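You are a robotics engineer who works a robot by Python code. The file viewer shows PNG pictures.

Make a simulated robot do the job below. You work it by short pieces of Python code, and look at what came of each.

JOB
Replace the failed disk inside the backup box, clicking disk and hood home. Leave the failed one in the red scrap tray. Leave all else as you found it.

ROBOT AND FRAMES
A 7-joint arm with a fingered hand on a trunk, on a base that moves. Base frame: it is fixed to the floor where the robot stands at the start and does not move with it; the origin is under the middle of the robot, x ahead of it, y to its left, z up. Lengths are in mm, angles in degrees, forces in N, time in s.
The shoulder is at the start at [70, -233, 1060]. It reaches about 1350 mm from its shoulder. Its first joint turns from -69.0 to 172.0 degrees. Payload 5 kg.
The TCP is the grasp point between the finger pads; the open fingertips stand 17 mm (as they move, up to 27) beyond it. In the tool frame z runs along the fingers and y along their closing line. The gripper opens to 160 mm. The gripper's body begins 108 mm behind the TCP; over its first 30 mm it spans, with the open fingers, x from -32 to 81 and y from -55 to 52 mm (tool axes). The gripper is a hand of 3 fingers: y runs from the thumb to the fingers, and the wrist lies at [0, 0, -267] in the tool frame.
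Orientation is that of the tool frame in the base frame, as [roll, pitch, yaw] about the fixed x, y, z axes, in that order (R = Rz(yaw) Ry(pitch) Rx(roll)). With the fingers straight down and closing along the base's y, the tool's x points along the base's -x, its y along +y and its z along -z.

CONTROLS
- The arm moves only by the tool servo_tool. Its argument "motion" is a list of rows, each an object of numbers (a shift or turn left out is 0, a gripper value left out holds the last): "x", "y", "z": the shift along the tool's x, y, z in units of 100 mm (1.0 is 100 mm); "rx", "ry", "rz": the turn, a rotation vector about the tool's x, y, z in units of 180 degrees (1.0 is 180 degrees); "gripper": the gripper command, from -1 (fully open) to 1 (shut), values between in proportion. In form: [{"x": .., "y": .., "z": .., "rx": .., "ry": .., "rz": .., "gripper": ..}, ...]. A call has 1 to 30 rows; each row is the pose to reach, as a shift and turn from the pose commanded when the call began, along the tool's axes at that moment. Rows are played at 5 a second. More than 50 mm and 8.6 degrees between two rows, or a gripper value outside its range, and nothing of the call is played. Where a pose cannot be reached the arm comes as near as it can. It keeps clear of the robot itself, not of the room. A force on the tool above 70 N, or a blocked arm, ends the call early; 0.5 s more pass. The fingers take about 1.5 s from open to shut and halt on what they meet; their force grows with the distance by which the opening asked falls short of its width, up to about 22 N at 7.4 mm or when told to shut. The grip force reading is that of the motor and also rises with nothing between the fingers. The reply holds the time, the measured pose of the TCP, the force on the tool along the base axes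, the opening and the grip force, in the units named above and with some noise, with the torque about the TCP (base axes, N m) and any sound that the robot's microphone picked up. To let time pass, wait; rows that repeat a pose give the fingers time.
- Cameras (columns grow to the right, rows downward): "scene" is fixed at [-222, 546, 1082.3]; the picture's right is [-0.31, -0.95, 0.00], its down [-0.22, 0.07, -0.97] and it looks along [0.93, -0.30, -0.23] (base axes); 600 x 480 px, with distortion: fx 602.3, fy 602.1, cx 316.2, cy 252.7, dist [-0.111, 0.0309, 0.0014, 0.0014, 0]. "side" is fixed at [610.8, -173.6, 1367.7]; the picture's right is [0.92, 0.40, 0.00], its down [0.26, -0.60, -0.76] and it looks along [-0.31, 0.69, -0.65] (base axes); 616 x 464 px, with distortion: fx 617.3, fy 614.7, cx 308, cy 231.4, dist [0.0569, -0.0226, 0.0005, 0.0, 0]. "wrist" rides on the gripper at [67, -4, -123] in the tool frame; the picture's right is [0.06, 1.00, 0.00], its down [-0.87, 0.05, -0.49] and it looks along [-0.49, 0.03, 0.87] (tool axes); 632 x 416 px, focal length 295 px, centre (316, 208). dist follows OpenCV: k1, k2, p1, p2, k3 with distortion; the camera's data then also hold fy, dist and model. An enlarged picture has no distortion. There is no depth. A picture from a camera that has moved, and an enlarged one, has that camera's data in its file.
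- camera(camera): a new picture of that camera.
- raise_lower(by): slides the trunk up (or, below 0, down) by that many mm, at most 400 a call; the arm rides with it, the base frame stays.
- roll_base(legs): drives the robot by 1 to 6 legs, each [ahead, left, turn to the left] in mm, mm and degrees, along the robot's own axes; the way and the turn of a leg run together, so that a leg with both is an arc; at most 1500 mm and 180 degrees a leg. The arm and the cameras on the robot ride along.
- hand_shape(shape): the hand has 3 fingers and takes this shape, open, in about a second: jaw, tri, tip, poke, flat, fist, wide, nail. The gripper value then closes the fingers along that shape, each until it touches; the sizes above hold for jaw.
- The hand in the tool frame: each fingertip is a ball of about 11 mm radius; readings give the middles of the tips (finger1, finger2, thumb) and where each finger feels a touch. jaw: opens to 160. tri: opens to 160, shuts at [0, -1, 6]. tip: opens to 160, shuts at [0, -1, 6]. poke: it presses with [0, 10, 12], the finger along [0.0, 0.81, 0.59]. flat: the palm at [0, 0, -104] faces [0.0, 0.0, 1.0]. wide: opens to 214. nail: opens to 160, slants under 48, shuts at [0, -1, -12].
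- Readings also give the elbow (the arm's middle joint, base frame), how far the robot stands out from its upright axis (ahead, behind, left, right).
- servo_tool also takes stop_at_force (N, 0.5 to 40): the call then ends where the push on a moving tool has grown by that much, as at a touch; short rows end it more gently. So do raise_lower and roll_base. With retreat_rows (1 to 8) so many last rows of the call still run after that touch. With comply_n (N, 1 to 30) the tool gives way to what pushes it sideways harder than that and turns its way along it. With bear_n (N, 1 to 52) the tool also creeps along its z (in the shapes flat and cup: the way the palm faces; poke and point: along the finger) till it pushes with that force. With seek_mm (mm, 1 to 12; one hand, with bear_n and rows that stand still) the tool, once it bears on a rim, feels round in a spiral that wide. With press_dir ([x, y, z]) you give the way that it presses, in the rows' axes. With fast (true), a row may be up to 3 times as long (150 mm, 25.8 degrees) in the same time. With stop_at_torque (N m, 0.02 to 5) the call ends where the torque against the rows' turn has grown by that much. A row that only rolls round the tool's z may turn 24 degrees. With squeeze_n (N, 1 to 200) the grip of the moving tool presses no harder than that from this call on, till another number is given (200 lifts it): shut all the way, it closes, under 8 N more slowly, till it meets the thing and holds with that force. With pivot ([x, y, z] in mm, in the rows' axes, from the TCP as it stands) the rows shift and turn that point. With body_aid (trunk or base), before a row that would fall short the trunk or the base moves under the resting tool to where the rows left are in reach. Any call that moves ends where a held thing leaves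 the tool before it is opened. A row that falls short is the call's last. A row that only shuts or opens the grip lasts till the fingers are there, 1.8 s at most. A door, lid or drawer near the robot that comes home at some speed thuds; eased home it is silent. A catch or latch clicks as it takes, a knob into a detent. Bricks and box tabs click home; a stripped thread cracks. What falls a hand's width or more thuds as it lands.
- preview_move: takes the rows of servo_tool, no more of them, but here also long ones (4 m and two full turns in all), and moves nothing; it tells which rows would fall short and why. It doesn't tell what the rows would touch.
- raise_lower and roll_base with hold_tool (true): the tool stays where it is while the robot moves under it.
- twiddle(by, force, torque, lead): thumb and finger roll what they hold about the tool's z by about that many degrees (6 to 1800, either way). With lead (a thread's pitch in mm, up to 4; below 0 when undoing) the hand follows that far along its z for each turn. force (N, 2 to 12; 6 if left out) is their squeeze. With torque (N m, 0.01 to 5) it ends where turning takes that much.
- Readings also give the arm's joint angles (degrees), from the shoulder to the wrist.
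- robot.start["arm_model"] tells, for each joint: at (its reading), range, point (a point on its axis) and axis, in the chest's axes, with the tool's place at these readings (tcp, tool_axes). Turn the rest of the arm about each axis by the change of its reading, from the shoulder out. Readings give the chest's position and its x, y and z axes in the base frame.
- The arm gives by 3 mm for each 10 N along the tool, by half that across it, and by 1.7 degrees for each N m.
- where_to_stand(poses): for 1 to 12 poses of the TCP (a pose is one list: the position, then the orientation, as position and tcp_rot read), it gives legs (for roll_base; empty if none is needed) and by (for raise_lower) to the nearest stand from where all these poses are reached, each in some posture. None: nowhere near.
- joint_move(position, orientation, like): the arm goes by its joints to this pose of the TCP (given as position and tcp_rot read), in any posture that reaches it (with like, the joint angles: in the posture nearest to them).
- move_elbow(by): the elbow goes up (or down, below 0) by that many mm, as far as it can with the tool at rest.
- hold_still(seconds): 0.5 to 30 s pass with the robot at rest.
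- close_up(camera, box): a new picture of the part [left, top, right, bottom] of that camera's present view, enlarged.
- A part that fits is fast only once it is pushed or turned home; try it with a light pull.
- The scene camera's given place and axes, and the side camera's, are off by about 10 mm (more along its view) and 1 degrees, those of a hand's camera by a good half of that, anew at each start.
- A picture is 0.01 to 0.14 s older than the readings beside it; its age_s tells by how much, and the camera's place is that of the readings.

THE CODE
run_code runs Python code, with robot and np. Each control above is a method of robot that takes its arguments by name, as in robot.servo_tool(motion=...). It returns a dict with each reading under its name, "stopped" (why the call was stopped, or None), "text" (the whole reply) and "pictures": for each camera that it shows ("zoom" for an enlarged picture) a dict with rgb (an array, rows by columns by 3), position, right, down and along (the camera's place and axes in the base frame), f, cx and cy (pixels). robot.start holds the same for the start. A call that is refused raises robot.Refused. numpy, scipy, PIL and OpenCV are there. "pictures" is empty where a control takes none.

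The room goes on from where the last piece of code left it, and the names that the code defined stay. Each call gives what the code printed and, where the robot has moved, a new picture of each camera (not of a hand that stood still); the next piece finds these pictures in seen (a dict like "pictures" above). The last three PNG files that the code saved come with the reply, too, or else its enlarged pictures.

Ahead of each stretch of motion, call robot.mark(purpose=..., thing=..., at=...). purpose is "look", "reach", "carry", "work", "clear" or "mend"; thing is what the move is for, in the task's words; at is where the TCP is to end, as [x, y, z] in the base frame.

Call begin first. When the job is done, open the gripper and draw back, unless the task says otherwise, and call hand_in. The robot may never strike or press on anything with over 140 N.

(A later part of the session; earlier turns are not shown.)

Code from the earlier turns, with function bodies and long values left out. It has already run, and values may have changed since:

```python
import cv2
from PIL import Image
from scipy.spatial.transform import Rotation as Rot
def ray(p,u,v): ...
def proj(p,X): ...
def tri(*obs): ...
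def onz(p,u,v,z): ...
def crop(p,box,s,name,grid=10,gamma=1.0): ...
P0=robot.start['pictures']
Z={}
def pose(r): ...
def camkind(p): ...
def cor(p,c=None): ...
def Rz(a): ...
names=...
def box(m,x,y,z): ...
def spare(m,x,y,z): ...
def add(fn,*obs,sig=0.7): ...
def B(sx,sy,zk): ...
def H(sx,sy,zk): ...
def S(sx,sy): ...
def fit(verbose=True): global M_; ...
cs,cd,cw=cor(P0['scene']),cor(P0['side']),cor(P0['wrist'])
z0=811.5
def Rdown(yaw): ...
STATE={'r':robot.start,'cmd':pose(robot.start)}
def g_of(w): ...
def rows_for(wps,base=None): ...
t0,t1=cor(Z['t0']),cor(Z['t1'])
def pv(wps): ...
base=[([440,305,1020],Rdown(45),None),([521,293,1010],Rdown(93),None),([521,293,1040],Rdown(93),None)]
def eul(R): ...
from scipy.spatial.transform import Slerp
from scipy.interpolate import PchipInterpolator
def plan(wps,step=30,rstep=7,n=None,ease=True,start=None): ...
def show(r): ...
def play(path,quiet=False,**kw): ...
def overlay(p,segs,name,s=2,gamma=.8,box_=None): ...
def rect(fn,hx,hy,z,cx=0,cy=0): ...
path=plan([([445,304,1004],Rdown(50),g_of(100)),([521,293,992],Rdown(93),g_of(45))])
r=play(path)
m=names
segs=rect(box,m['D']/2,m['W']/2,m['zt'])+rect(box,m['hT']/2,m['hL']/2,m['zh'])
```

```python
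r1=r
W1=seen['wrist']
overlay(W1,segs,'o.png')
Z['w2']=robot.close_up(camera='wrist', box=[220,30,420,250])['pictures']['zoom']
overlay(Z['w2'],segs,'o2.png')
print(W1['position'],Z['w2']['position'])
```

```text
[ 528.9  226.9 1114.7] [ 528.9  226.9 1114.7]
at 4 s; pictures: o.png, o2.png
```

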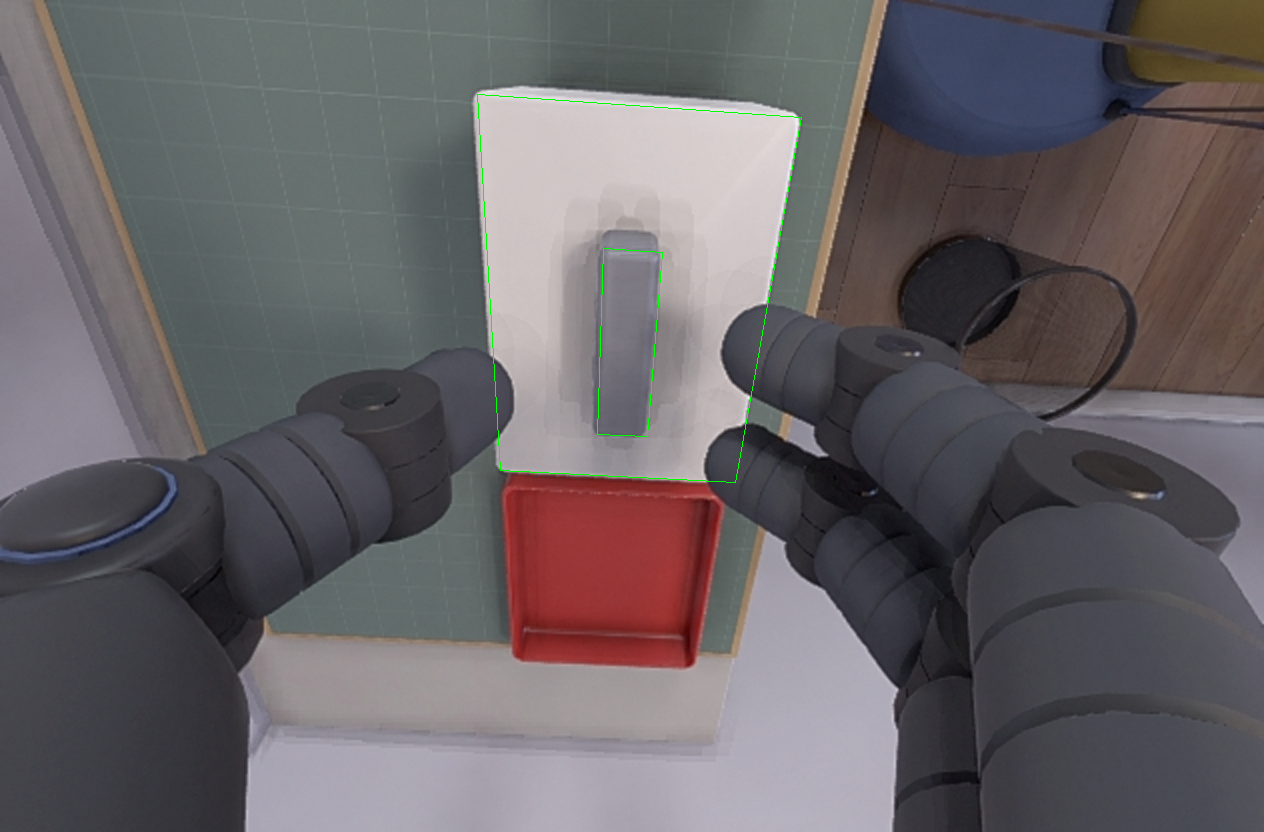

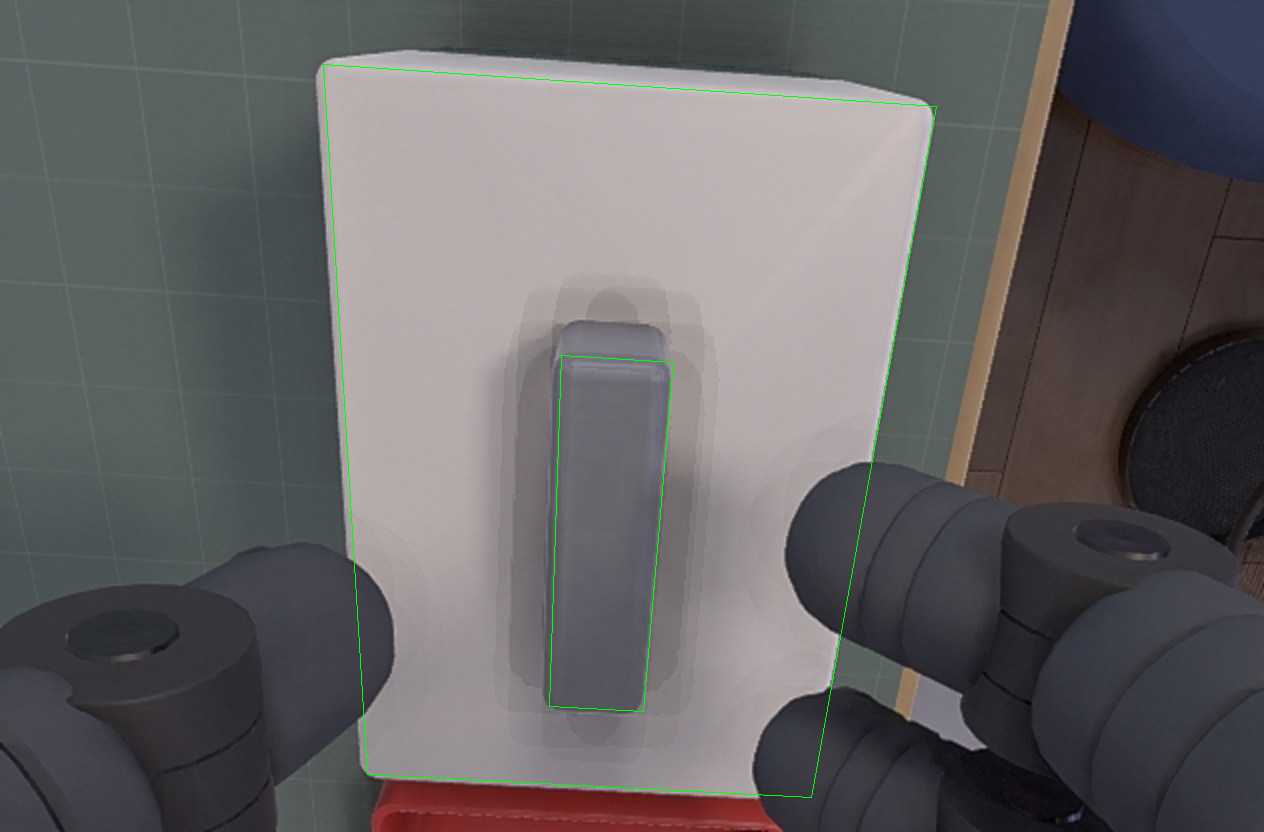

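```python
robot.mark(purpose='reach',thing='hood of the backup box',at=[521,293,953])
path=plan([([520.7,293.4,952],Rdown(93),g_of(32))],n=6)
r=play(path,stop_at_force=5)
print(r['stopped'])
if not r['stopped']:
    p,R=STATE['cmd']
    r=play([(p,R,1.0)]*3)
```

```text
t: 6.5
position: [520.0, 292.4, 952.7]
tcp_rot: [-179.8, 0.4, -87.1]
contact_force: [0.8, 0.3, -0.5]
ft_torque: [0.01, 0.01, 0.0]
gripper_width: 32.8
grasp_force: 0.0
shape: jaw
fingertips: [[15.1, 26.2, 6.7], [-14.7, 25.9, 6.4], [0.5, -27.7, 3.5]]
joint angles: [136.4, -6.9, -105.5, 103.8, -55.9, 39.1, 23.7]
joints allow a turn about the tool's z of: [150.0, -150.0]
None
t: 8.9
position: [520.1, 292.2, 952.2]
tcp_rot: [180.0, 0.2, -87.2]
contact_force: [0.1, 0.6, 0.2]
mean force: [0.01, -0.01, 0.12]
ft_torque: [0.01, 0.04, 0.0]
gripper_width: 13.7
grasp_force: 22.3
shape: jaw
fingertips: [[15.2, 16.4, 5.5], [-15.8, 16.9, 5.6], [-0.1, -15.7, 4.0]]
touch: [[15.2, 9.5, 6.9], [-14.7, 9.0, 6.3], [0.5, -6.5, 4.6]]
joint angles: [136.4, -6.8, -105.5, 103.8, -55.9, 39.1, 23.7]
joints allow a turn about the tool's z of: [150.0, -150.0]
at 9 s; pictures: scene, wrist, side
```

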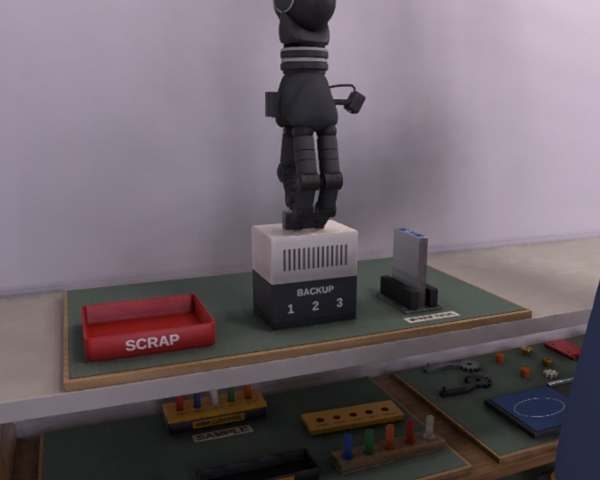

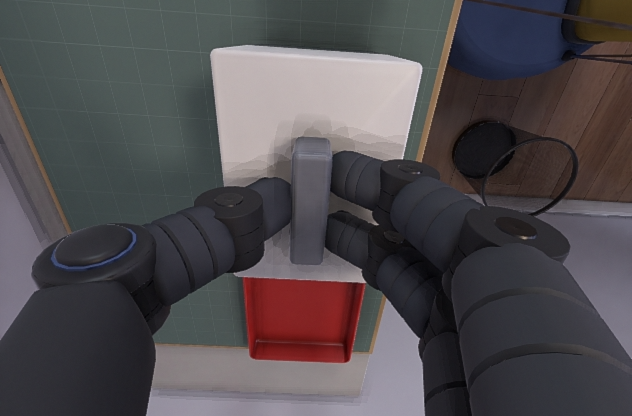

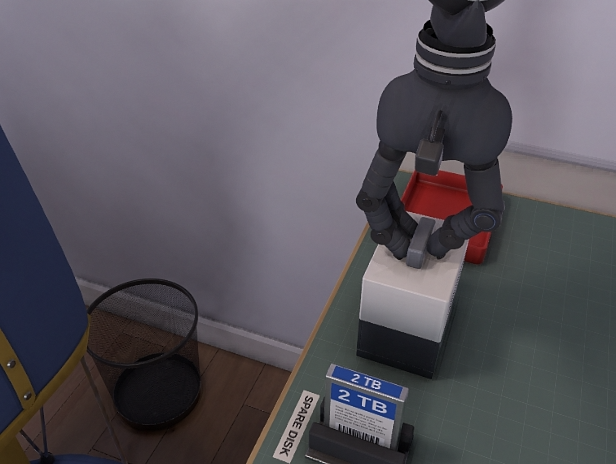

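```python
REF={k:seen[k] for k in seen}
REF['sz']=robot.close_up(camera='scene', box=[240,195,370,335])['pictures']['zoom']
REF['dz']=robot.close_up(camera='side', box=[340,200,490,385])['pictures']['zoom']
HOOD_SEAT=pose(STATE['r']); HOOD_CMD=STATE['cmd']
robot.mark(purpose='work',thing='hood of the backup box',at=[521,293,972])
p,R=STATE['cmd']
r=play([(p+[0,0,dz],R,1.0) for dz in (2,4,6,9,12,16,20)],stop_at_force=30)
```

```text
t: 11.1
position: [519.3, 293.4, 971.8]
tcp_rot: [-179.9, 0.2, -87.2]
contact_force: [0.2, 0.3, 0.5]
ft_torque: [-0.02, -0.04, -0.07]
gripper_width: 13.3
grasp_force: 22.1
shape: jaw
fingertips: [[15.2, 16.4, 5.5], [-15.8, 16.9, 5.6], [-0.1, -15.7, 4.0]]
touch: [[15.6, 8.6, 5.7], [-15.3, 9.6, 6.7], [0.2, -6.6, 4.9]]
joint angles: [137.6, -6.5, -104.7, 103.0, -56.7, 40.8, 23.0]
joints allow a turn about the tool's z of: [150.0, -160.0]
heard: pop
at 11 s; pictures: scene, wrist, side, 030_zoom.png, 031_zoom.png
```

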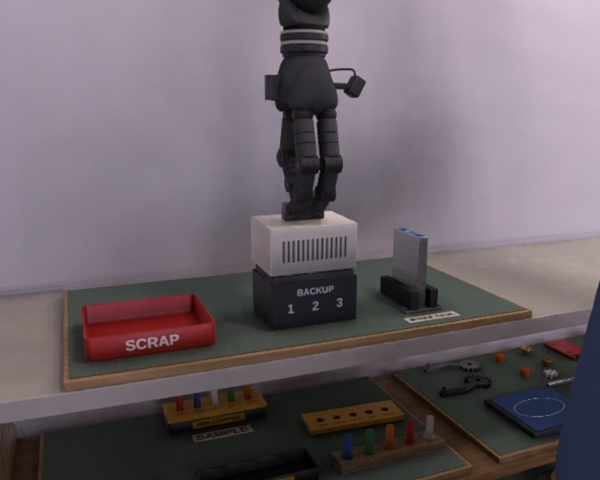

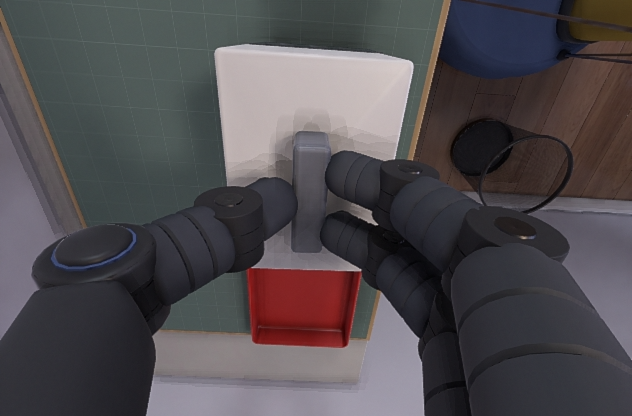

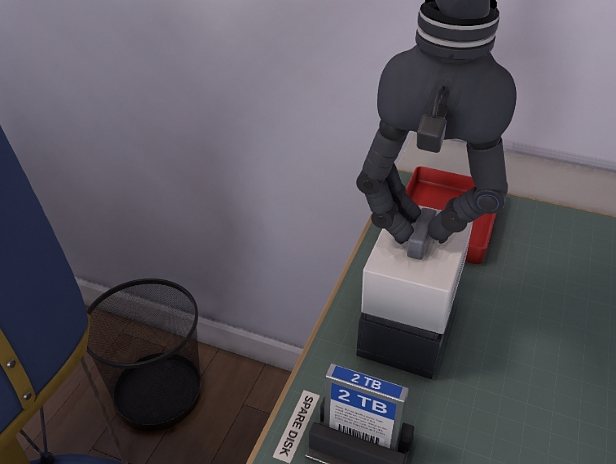

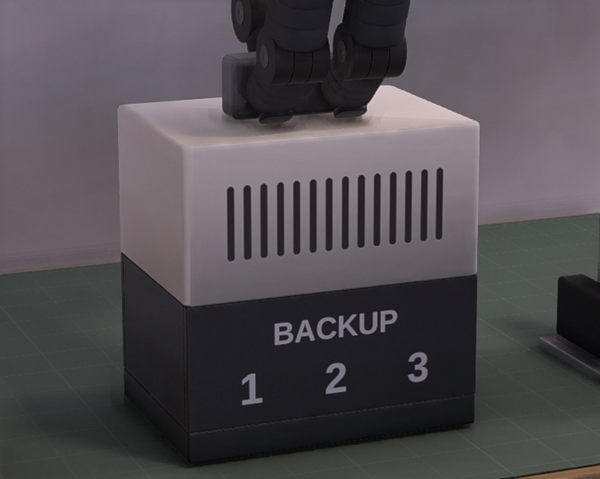

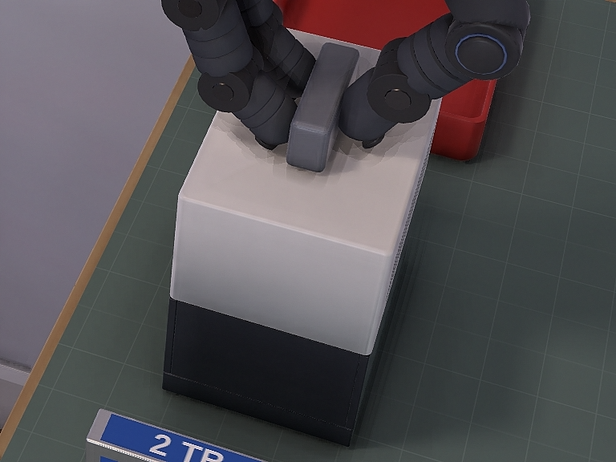

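```python
a=robot.close_up(camera='scene', box=[240,175,370,315])['pictures']['zoom']
b=robot.close_up(camera='side', box=[340,180,490,365])['pictures']['zoom']
c=robot.close_up(camera='wrist', box=[200,30,430,280])['pictures']['zoom']
Z['s3'],Z['d3'],Z['w3']=a,b,c
for n_,q in (('a',a),('b',b),('c',c)):
    crop(q,[0,0,q['rgb'].shape[1],q['rgb'].shape[0]],2,n_+'.png',grid=20,gamma=.6)
```

```text
at 11 s; pictures: a.png, b.png, c.png
```

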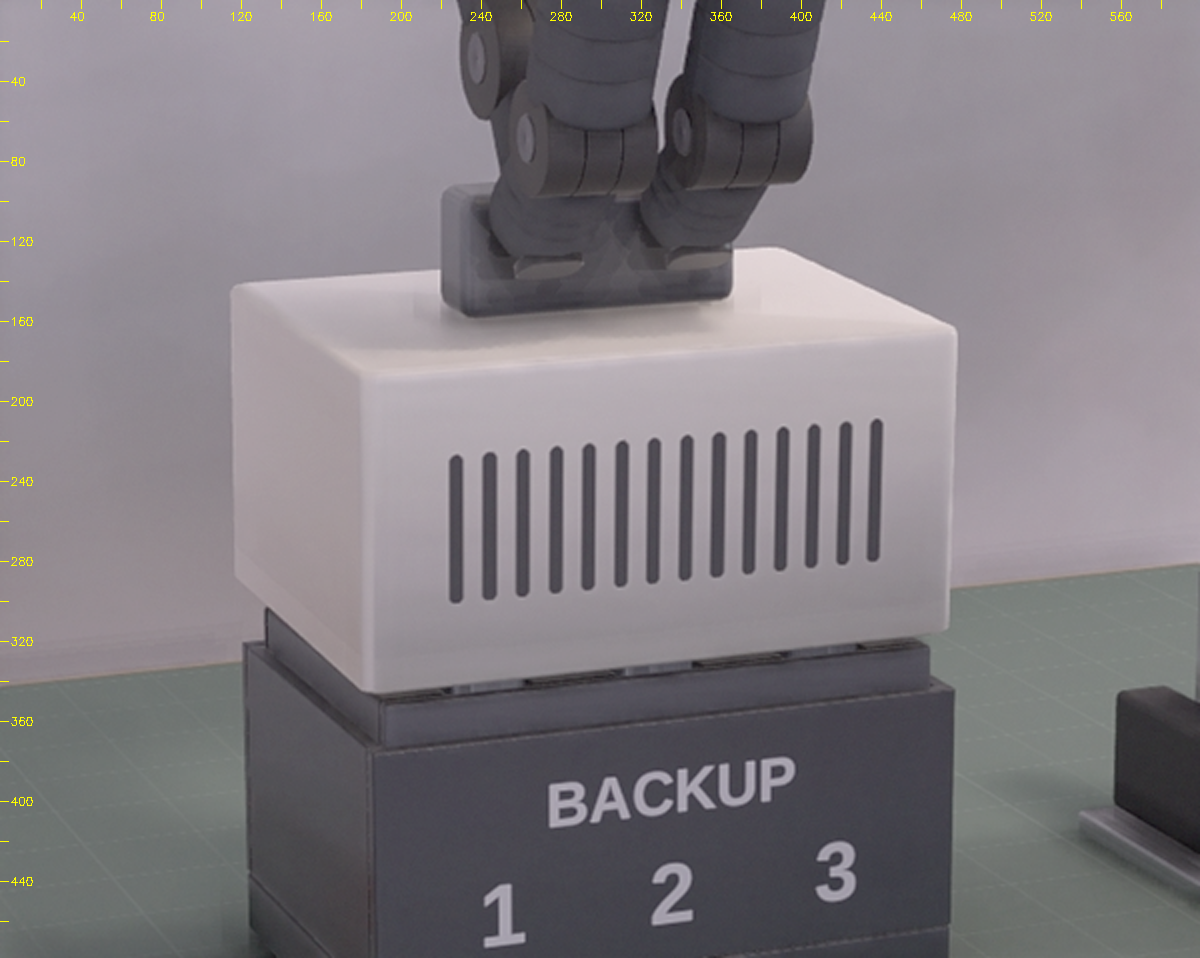

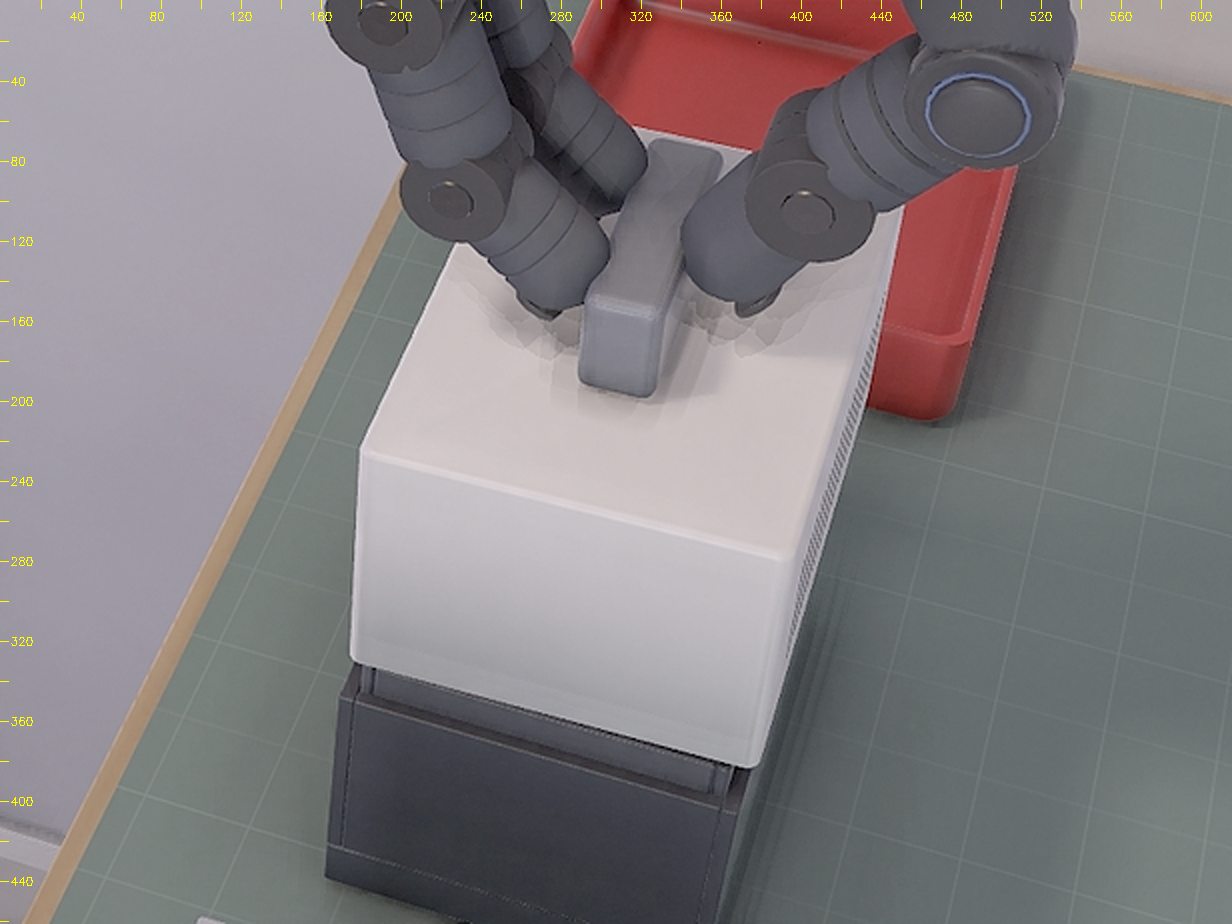

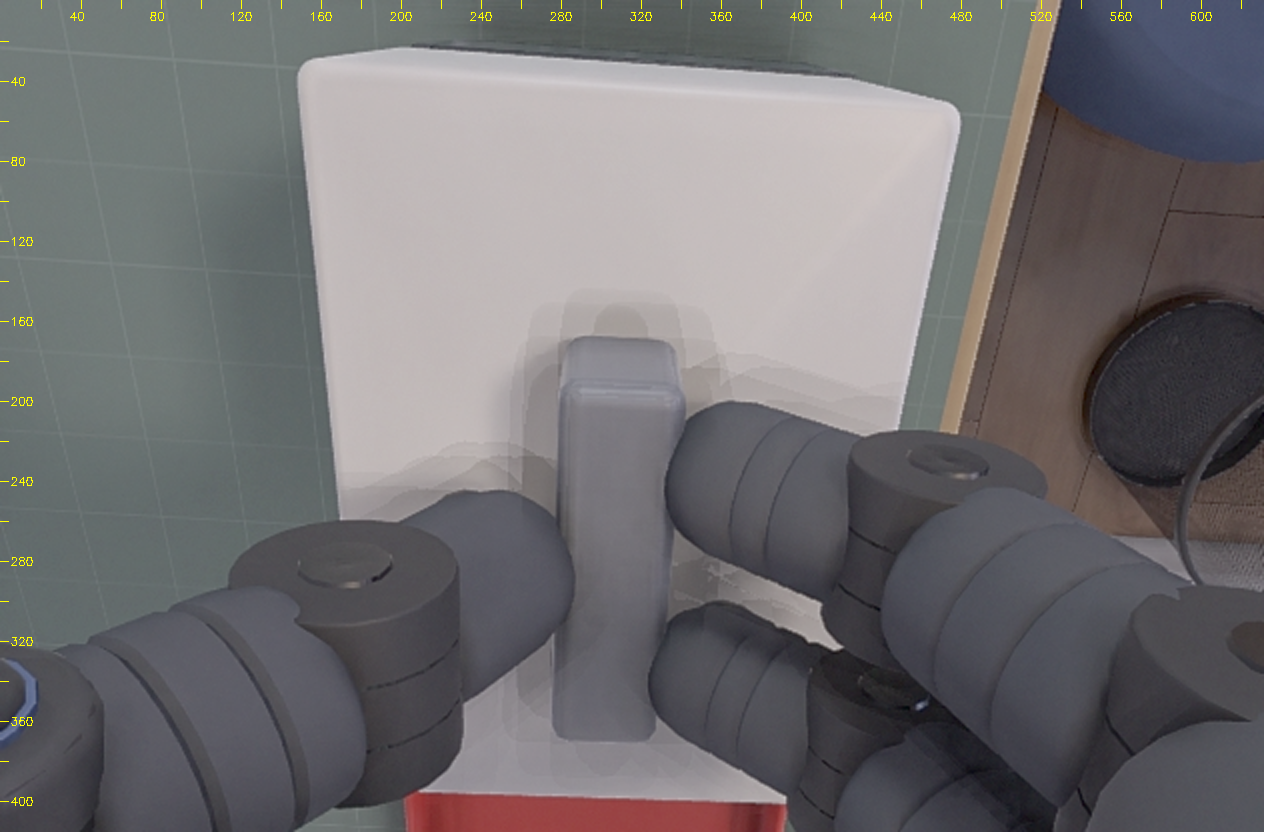

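```python
a,b,c=cor(Z['s3']),cor(Z['d3']),cor(Z['w3'])
print('tFR',tri((a,478,163),(b,179,223),(c,481,52)),'was',box(names,-names['D']/2,-names['W']/2,names['zt']))
print('tBR',tri((a,389,123),(b,396,277),(c,148,30)),'was',box(names,names['D']/2,-names['W']/2,names['zt']))
print('tFL',onz(a,184,187,944), 'tBL',onz(a,115,143,944))
def toolpt(r,X):
    p,R=pose(r);return (R.T@(np.array(X)-p)).round(1)
r=robot.hold_still(seconds=2); show(r)
c2=robot.close_up(camera='wrist', box=[200,30,430,280])['pictures']['zoom']
def edges(q):
    g=q['rgb'].astype(float).mean(2)
    row=g[120]; dd=np.gradient(cv2.GaussianBlur(row[None],(0,0),1)[0])
    def pk(lo,hi,sg):
        i=lo+np.argmax(sg*dd[lo:hi]); w=np.clip(sg*dd[i-3:i+4],0,None); return (w*np.arange(i-3,i+4)).sum()/w.sum()
    return pk(130,190,1),pk(440,500,-1)
print(edges(Z['w3']),edges(c2))
```

```text
tFR (array([481.4, 232.6, 944. ]), [0.8, 0.6, 0.9]) was [481.69438571 231.71742406 933.00720816]
tBR (array([566.3, 236.8, 946.1]), [0.6, 1.1, 1.1]) was [566.43865488 236.19885022 933.00720816]
tFL [472.7 351.3 944. ] tBL [566.1 354.  944. ]
t: 13.1
position: [519.2, 293.4, 971.8]
tcp_rot: [-179.9, 0.2, -87.2]
contact_force: [0.2, 0.1, -0.9]
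mean force: [0.07, -0.07, -0.92]
ft_torque: [-0.03, 0.0, -0.01]
gripper_width: 13.3
grasp_force: 21.9
shape: jaw
fingertips: [[15.2, 16.4, 5.5], [-15.8, 16.9, 5.6], [-0.1, -15.7, 4.0]]
touch: [[14.2, 9.4, 5.6], [-15.1, 8.6, 5.2], [0.3, -7.3, 3.9]]
joint angles: [137.6, -6.5, -104.7, 103.0, -56.7, 40.8, 23.0]
(np.float64(155.99619537374156), np.float64(467.9916167992015)) (np.float64(156.02054579638894), np.float64(467.99159370589825))
at 13 s; pictures: scene, wrist, side, 038_zoom.png
```

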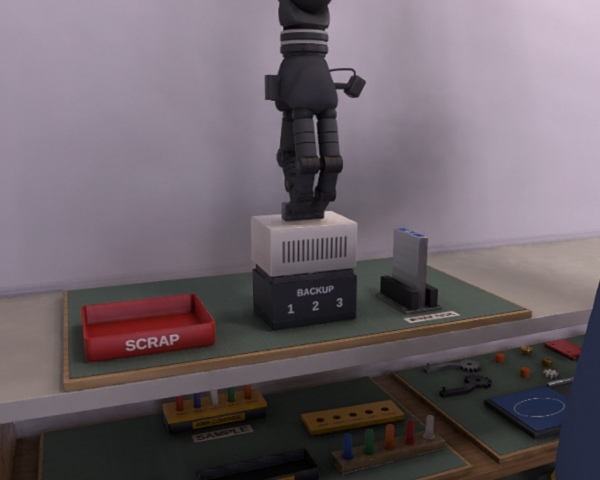

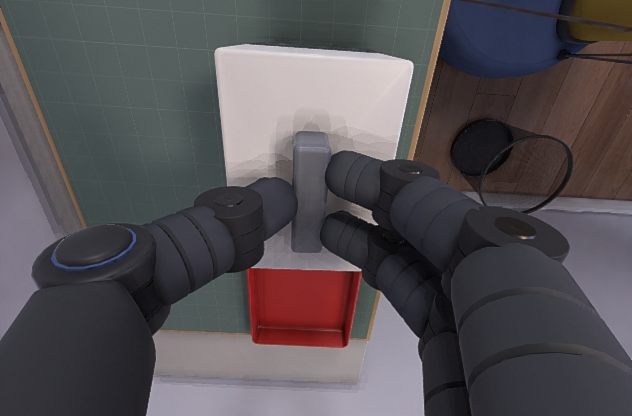

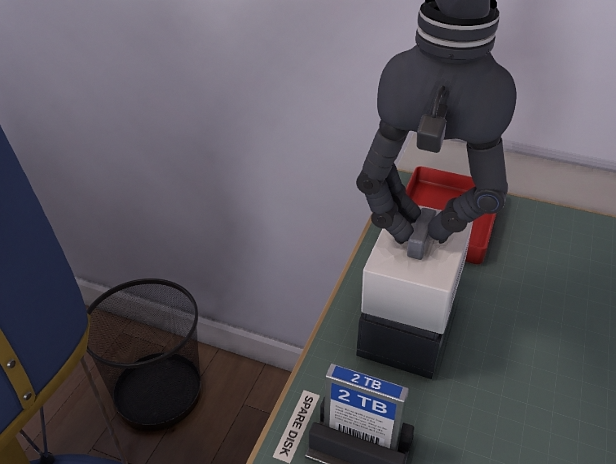

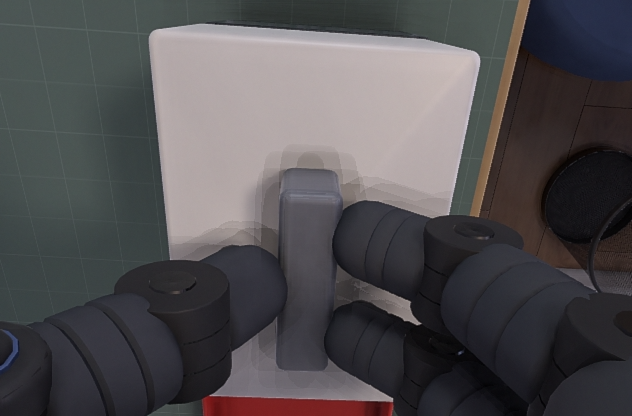

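```python
robot.mark(purpose='carry',thing='hood of the backup box',at=[668,301,899])
p,R=STATE['cmd']
path=plan([(p+[0.5,0,35],R,1),(p+[3,0,62],R,1),([570,296,1046],R,1),([645,300,1030],R,1),([667,301,975],R,1),([668,301,912],R,1)],step=16)
print(len(path)); print([q[0].round().tolist() for q in path])
r=play(path)
if not r['stopped']:
    p,R=STATE['cmd']
    r=play([(p+[0,0,-dz],R,1.0) for dz in (4,7,10,12,14,16,18)],stop_at_force=2.5)
```

```text
22
[[521.0, 293.0, 977.0], [521.0, 293.0, 989.0], [521.0, 293.0, 1004.0], [522.0, 293.0, 1021.0], [524.0, 293.0, 1034.0], [533.0, 294.0, 1040.0], [551.0, 295.0, 1044.0], [569.0, 296.0, 1046.0], [584.0, 297.0, 1045.0], [602.0, 298.0, 1043.0], [618.0, 299.0, 1040.0], [633.0, 299.0, 1036.0], [644.0, 300.0, 1031.0], [652.0, 300.0, 1022.0], [659.0, 301.0, 1008.0], [665.0, 301.0, 991.0], [667.0, 301.0, 975.0], [667.0, 301.0, 960.0], [668.0, 301.0, 945.0], [668.0, 301.0, 929.0], [668.0, 301.0, 918.0], [668.0, 301.0, 912.0]]
t: 18.0
position: [666.8, 300.4, 913.5]
tcp_rot: [-179.7, -0.1, -87.1]
contact_force: [0.9, -0.6, -0.8]
ft_torque: [0.01, -0.02, -0.02]
gripper_width: 13.3
grasp_force: 21.9
shape: jaw
fingertips: [[15.2, 16.4, 5.5], [-15.8, 16.9, 5.6], [-0.1, -15.7, 4.0]]
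touch: [[15.8, 8.9, 6.3], [-15.2, 9.0, 5.9], [0.0, -7.5, 4.2]]
joint angles: [131.9, -11.3, -117.3, 87.9, -54.6, 41.8, 9.6]
joints allow a turn about the tool's z of: [170.0, -70.0]
t: 19.8
position: [667.4, 300.3, 900.2]
tcp_rot: [-179.7, -0.1, -87.1]
contact_force: [0.9, 0.0, 0.4]
ft_torque: [0.02, 0.02, 0.0]
gripper_width: 13.2
grasp_force: 21.7
shape: jaw
fingertips: [[14.8, 16.3, 5.6], [-15.4, 16.4, 6.7], [-0.1, -15.7, 4.0]]
touch: [[15.8, 8.9, 6.5], [-15.4, 9.0, 6.0], [0.2, -6.7, 3.8]]
joint angles: [131.0, -11.3, -117.4, 88.4, -54.4, 40.6, 10.0]
joints allow a turn about the tool's z of: [170.0, -70.0]
stopped in row 6: the force on the tool changed by as much as was asked; the commanded pose now lies on the row's line, as far along as the tool got
at 20 s; pictures: scene, wrist, side
```

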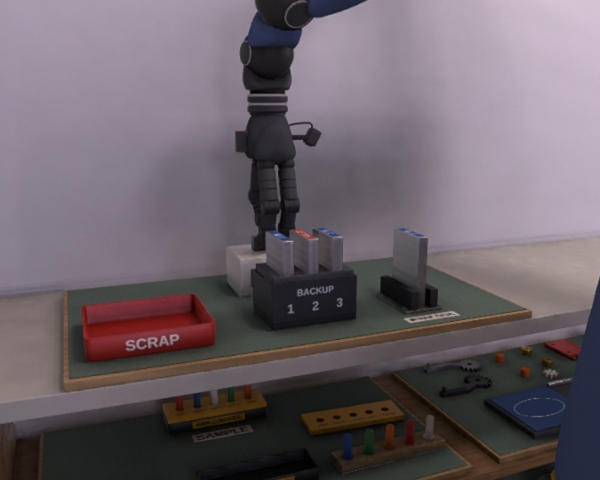

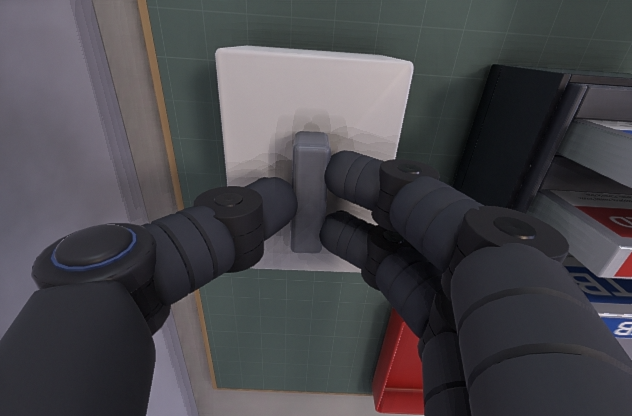

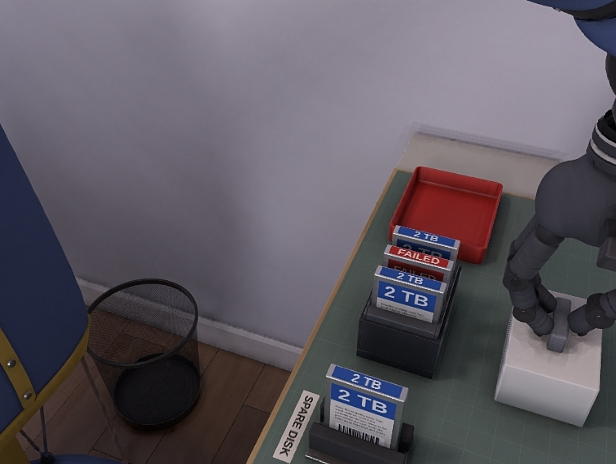

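```python
HOOD_DOWN=pose(STATE['r'])
Z['s4']=robot.close_up(camera='scene', box=[245,215,365,311])['pictures']['zoom']
Z['d4']=robot.close_up(camera='side', box=[345,215,485,350])['pictures']['zoom']
Z['w4']=robot.close_up(camera='wrist', box=[440,50,632,330])['pictures']['zoom']
for n_,q in (('a',Z['s4']),('b',Z['d4']),('c',Z['w4'])):
    crop(q,[0,0,q['rgb'].shape[1],q['rgb'].shape[0]],2,n_+'.png',grid=20,gamma=.6)
```

```text
at 20 s; pictures: a.png, b.png, c.png
```

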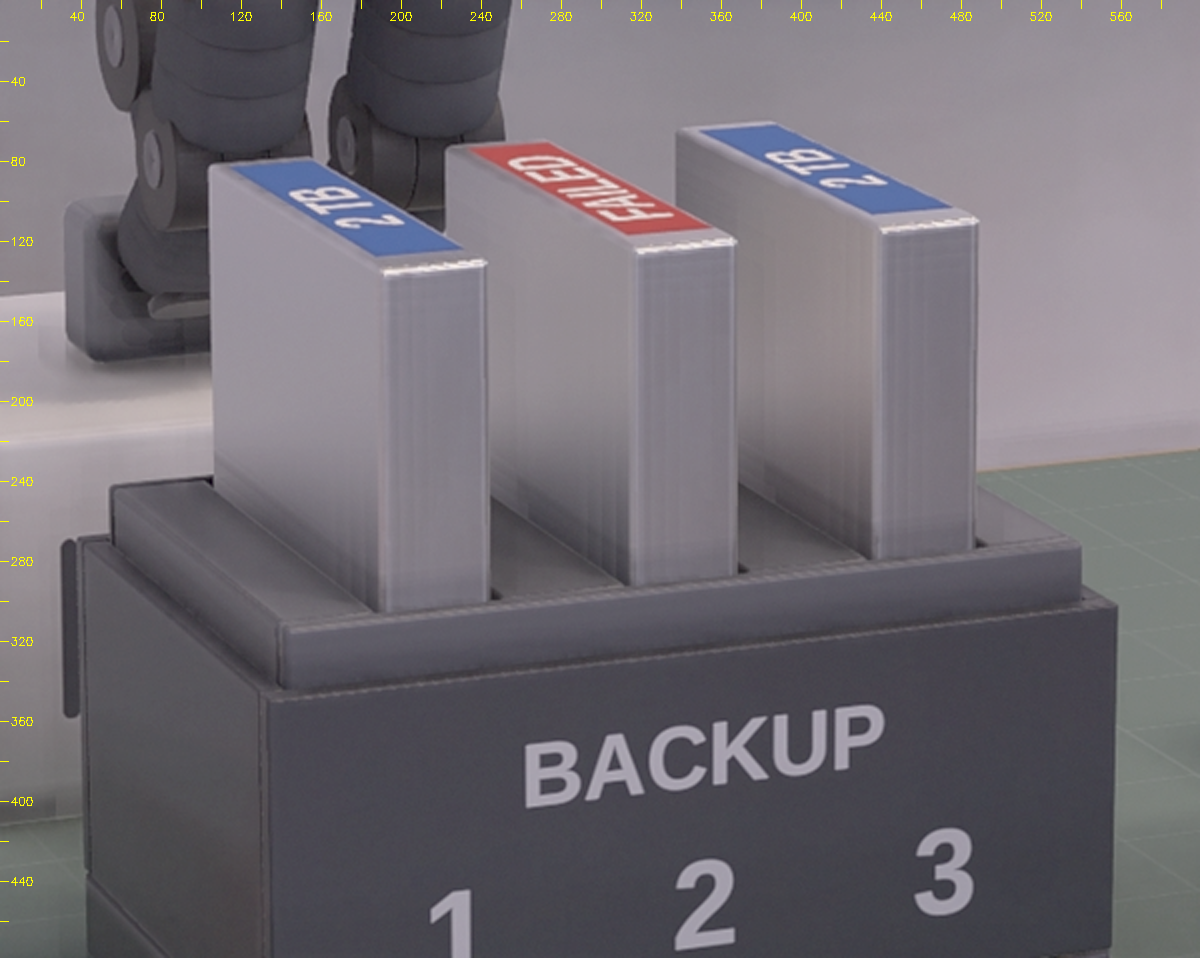

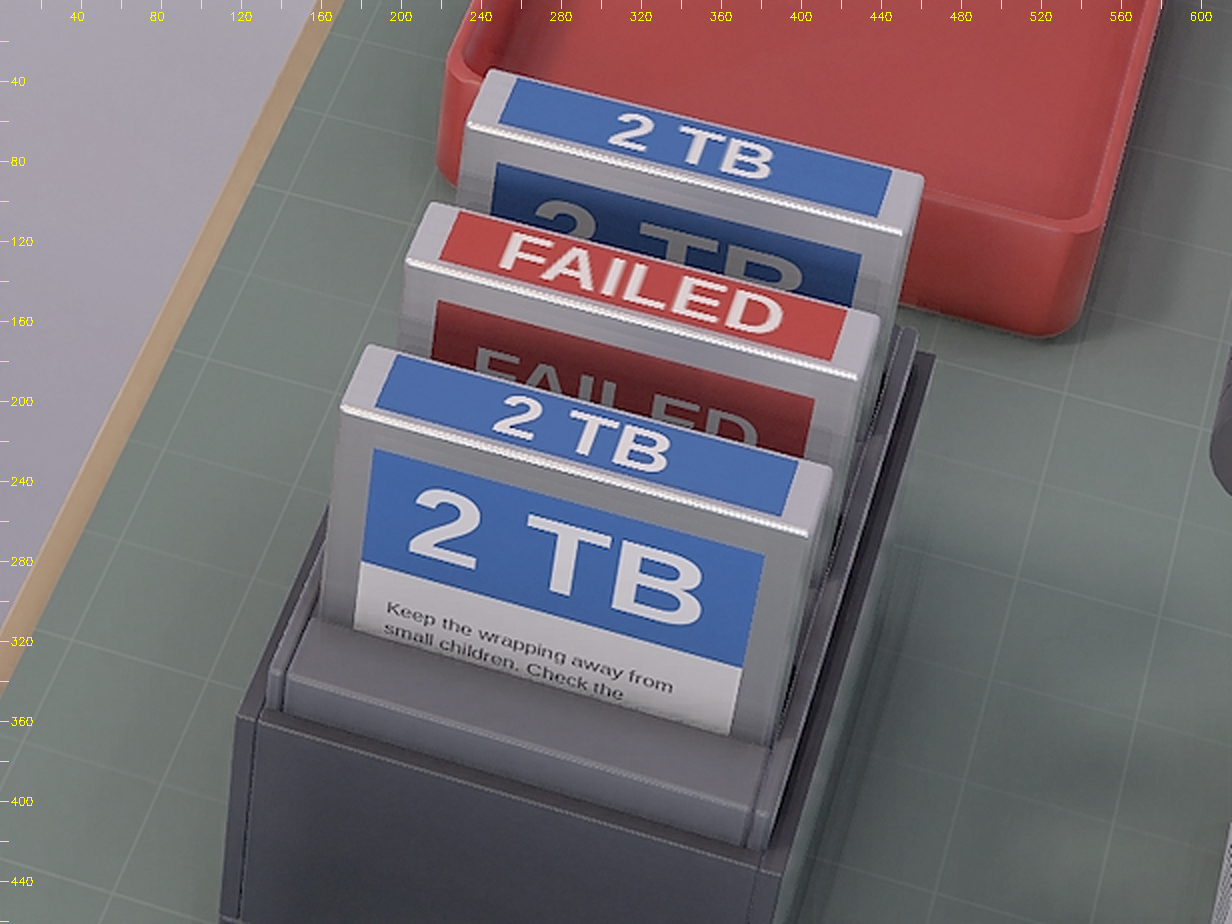

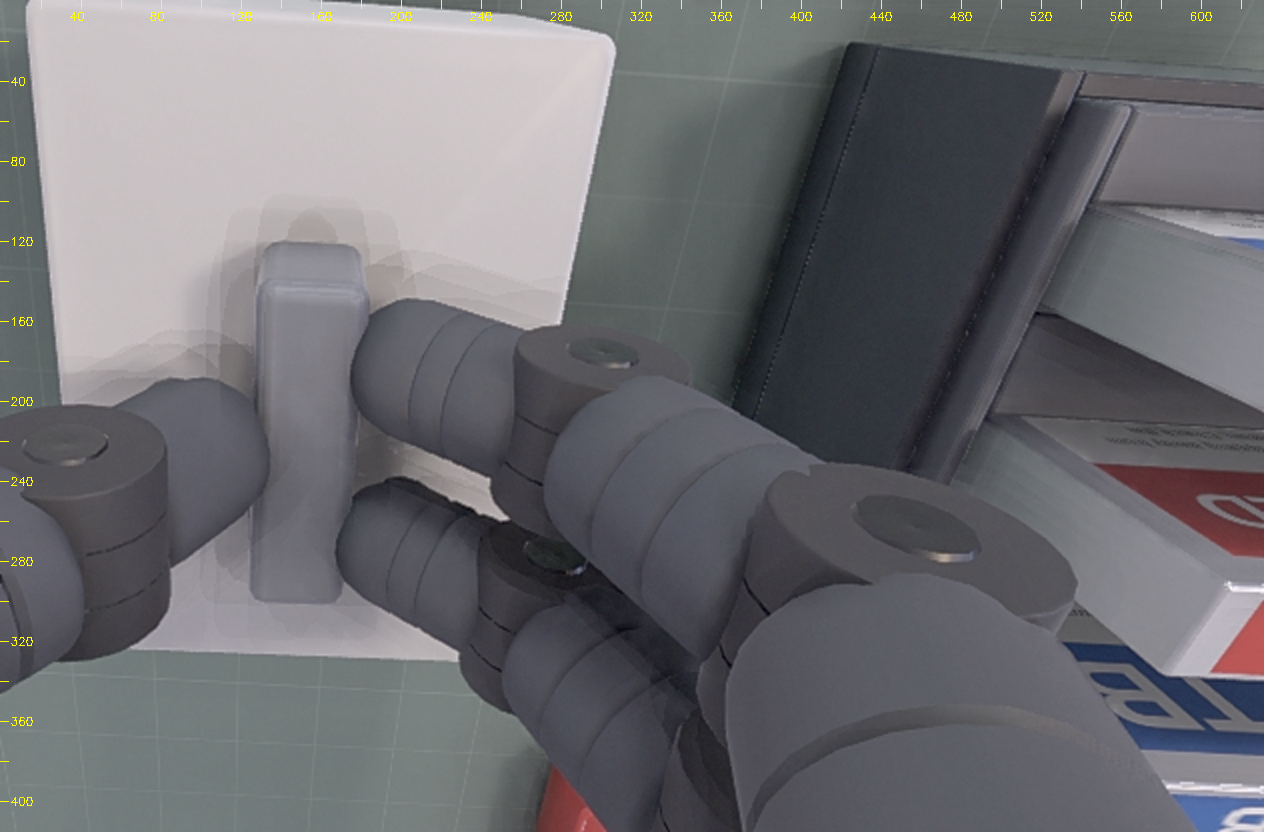

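```python
names.update(pitch=34,zd=923,zb=881,ox=0.,oy=0.)
def Dk(i,sx,sy): return lambda m: box(m,m['ox']+sx*m['dD']/2,m['oy']+i*m['pitch']+sy*m['dT']/2,m['zd'])
a,b,c=Z['s4'],Z['d4'],Z['w4']
for i,(fl,fr,bl,br) in {1:((190,135),(243,130),(104,82),(155,78)),0:((316,124),(368,119),(222,72),(272,69)),-1:((438,114),(489,109),(337,64),(386,60))}.items():
    add(Dk(i,-1,1),(a,*fl),sig=.5);add(Dk(i,-1,-1),(a,*fr),sig=.5);add(Dk(i,1,1),(a,*bl),sig=.5);add(Dk(i,1,-1),(a,*br),sig=.5)
for i,(fl,fr,bl,br) in {1:((244,33),(232,61),(462,87),(452,117)),0:((214,100),(201,130),(440,157),(429,190)),-1:((183,171),(168,204),(416,233),(404,268))}.items():
    add(Dk(i,-1,1),(b,*fl),sig=.5);add(Dk(i,-1,-1),(b,*fr),sig=.5);add(Dk(i,1,1),(b,*bl),sig=.5);add(Dk(i,1,-1),(b,*br),sig=.5)
add(Dk(0,1,-1),(c,613,290),sig=1);add(Dk(0,1,1),(c,585,338),sig=1)
w2=Z['w2']
add(B(1,-1,'zt'),(w2,158,30),sig=.7);add(B(-1,-1,'zt'),(w2,468,52),sig=.7);add(B(1,1,'zt'),(w2,180,388),sig=.7)
add(H(1,1,'zh'),(w2,271,354),sig=.7);add(H(-1,1,'zh'),(w2,321,356),sig=.7);add(H(1,-1,'zh'),(w2,277,179),sig=.7);add(H(-1,-1,'zh'),(w2,336,182),sig=.7)
fit()
print('failed top centre',Dk(0,0,0)(names))
print('bay top', tri((cor(a),140,311),(cor(b),2,2))[0] if 0 else '', tri((cor(a),540,272),(cor(b),134,334)))
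robot.mark(purpose='clear',thing='hood of the backup box',at=[662,300,945])
p,R=STATE['cmd']
r=play([(p,R,g_of(32))]*2,quiet=True)
robot.mark(purpose='reach',thing='failed disk',at=[521,293,965])
path=plan([(p+[0,0,25],R,g_of(34)),([645,299,962],Rdown(93),g_of(50)),([580,296,972],Rdown(93),g_of(100)),([521.5,293.2,966],Rdown(93),-1)],step=22)
r=play(path,quiet=True)
r=robot.hand_shape(shape='tri');show(r);STATE['r']=r;STATE['g']=-1.
```

```text
scene [ 4.56 -8.08  3.99 -0.44  1.81  0.33]
side [-6.51  6.72  4.64  0.05 -0.17 -0.4 ]
wrist [ 4.7  -3.57  9.8  -0.41 -0.3   0.  ]
{'bx': (520.1, 0.4), 'by': (293.7, 0.4), 'byaw': (2.8, 0.2), 'W': (117.5, 0.4), 'D': (84.3, 0.4), 'z0': (813.5, 1.0), 'zs': (874.2, 0.8), 'zt': (933.8, 0.8), 'hL': (54.4, 0.4), 'hT': (15.5, 0.4), 'zh': (956.7, 0.8), 'sx': (522.4, 0.8), 'sy': (133.2, 0.9), 'syaw': (2.8, 0.5), 'dD': (69.6, 0.3), 'dT': (14.7, 0.3), 'dz': (916.3, 0.9), 'pitch': (34.1, 0.2), 'zd': (925.6, 0.7), 'zb': (871.1, 0.0), 'ox': (-0.6, 0.3), 'oy': (-0.2, 0.3)}
rms 0.6882751106949996
9 wrist (163, 370) [2.  0.4]
27 scene (235, 55) [-0.2  2.1]
59 wrist (104, 190.5) [-3.   0.4]
85 wrist (585, 338) [-2.9 -1.3]
failed top centre [519.50903284 293.50774272 925.63265451]
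bay top  (array([483.9, 237.1, 881.2]), [0.0, 0.0])
t: 24.7
position: [521.3, 291.6, 965.2]
tcp_rot: [179.8, -0.1, -87.1]
contact_force: [0.9, -0.3, 0.2]
ft_torque: [-0.02, -0.01, -0.01]
gripper_width: 159.8
grasp_force: 0.0
shape: tri
fingertips: [[15.8, 91.0, 6.7], [-15.6, 90.8, 6.8], [0.4, -92.4, 5.0]]
joint angles: [136.8, -6.6, -104.9, 103.0, -57.2, 40.4, 22.7]
at 25 s; pictures: scene, wrist, side
```

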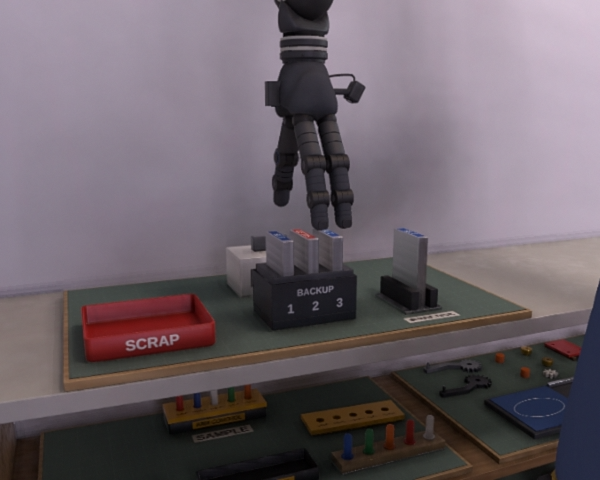

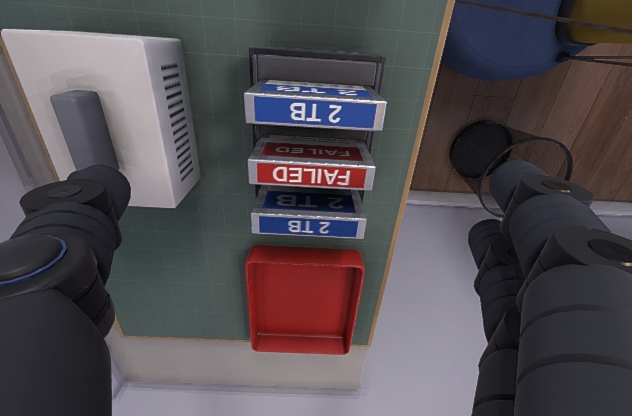

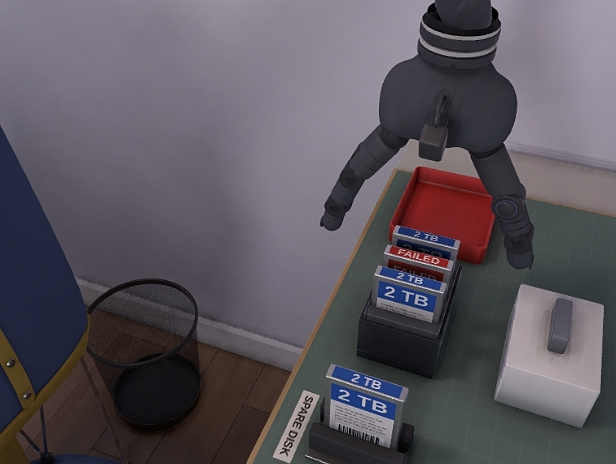

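```python
r5=STATE['r']
Z['w5']=robot.close_up(camera='wrist', box=[225,40,405,245])['pictures']['zoom']
m=names
segs=[]
for i in (-1,0,1): segs+=rect(box,m['dD']/2,m['dT']/2,m['zd'],m['ox'],m['oy']+i*m['pitch'])
overlay(Z['w5'],segs,'o.png')
crop(Z['w5'],[0,0,632,416],2,'c.png',grid=20,gamma=.8)
robot.mark(purpose='reach',thing='failed disk',at=[520,293,908])
r=play(plan([([520.5,294.2,950],Rdown(93),g_of(88))],n=4))
```

```text
t: 25.9
position: [520.8, 293.5, 949.4]
tcp_rot: [179.8, -0.1, -87.1]
contact_force: [-0.1, -0.4, -0.1]
ft_torque: [-0.03, -0.04, -0.01]
gripper_width: 104.0
grasp_force: 0.2
shape: tri
fingertips: [[15.8, 56.3, 5.8], [-15.2, 57.4, 5.4], [-0.1, -67.0, 5.0]]
joint angles: [135.7, -7.0, -105.2, 103.4, -56.9, 38.9, 23.2]
joints allow a turn about the tool's z of: [150.0, -150.0]
at 26 s; pictures: scene, wrist, side, o.png, c.png
```

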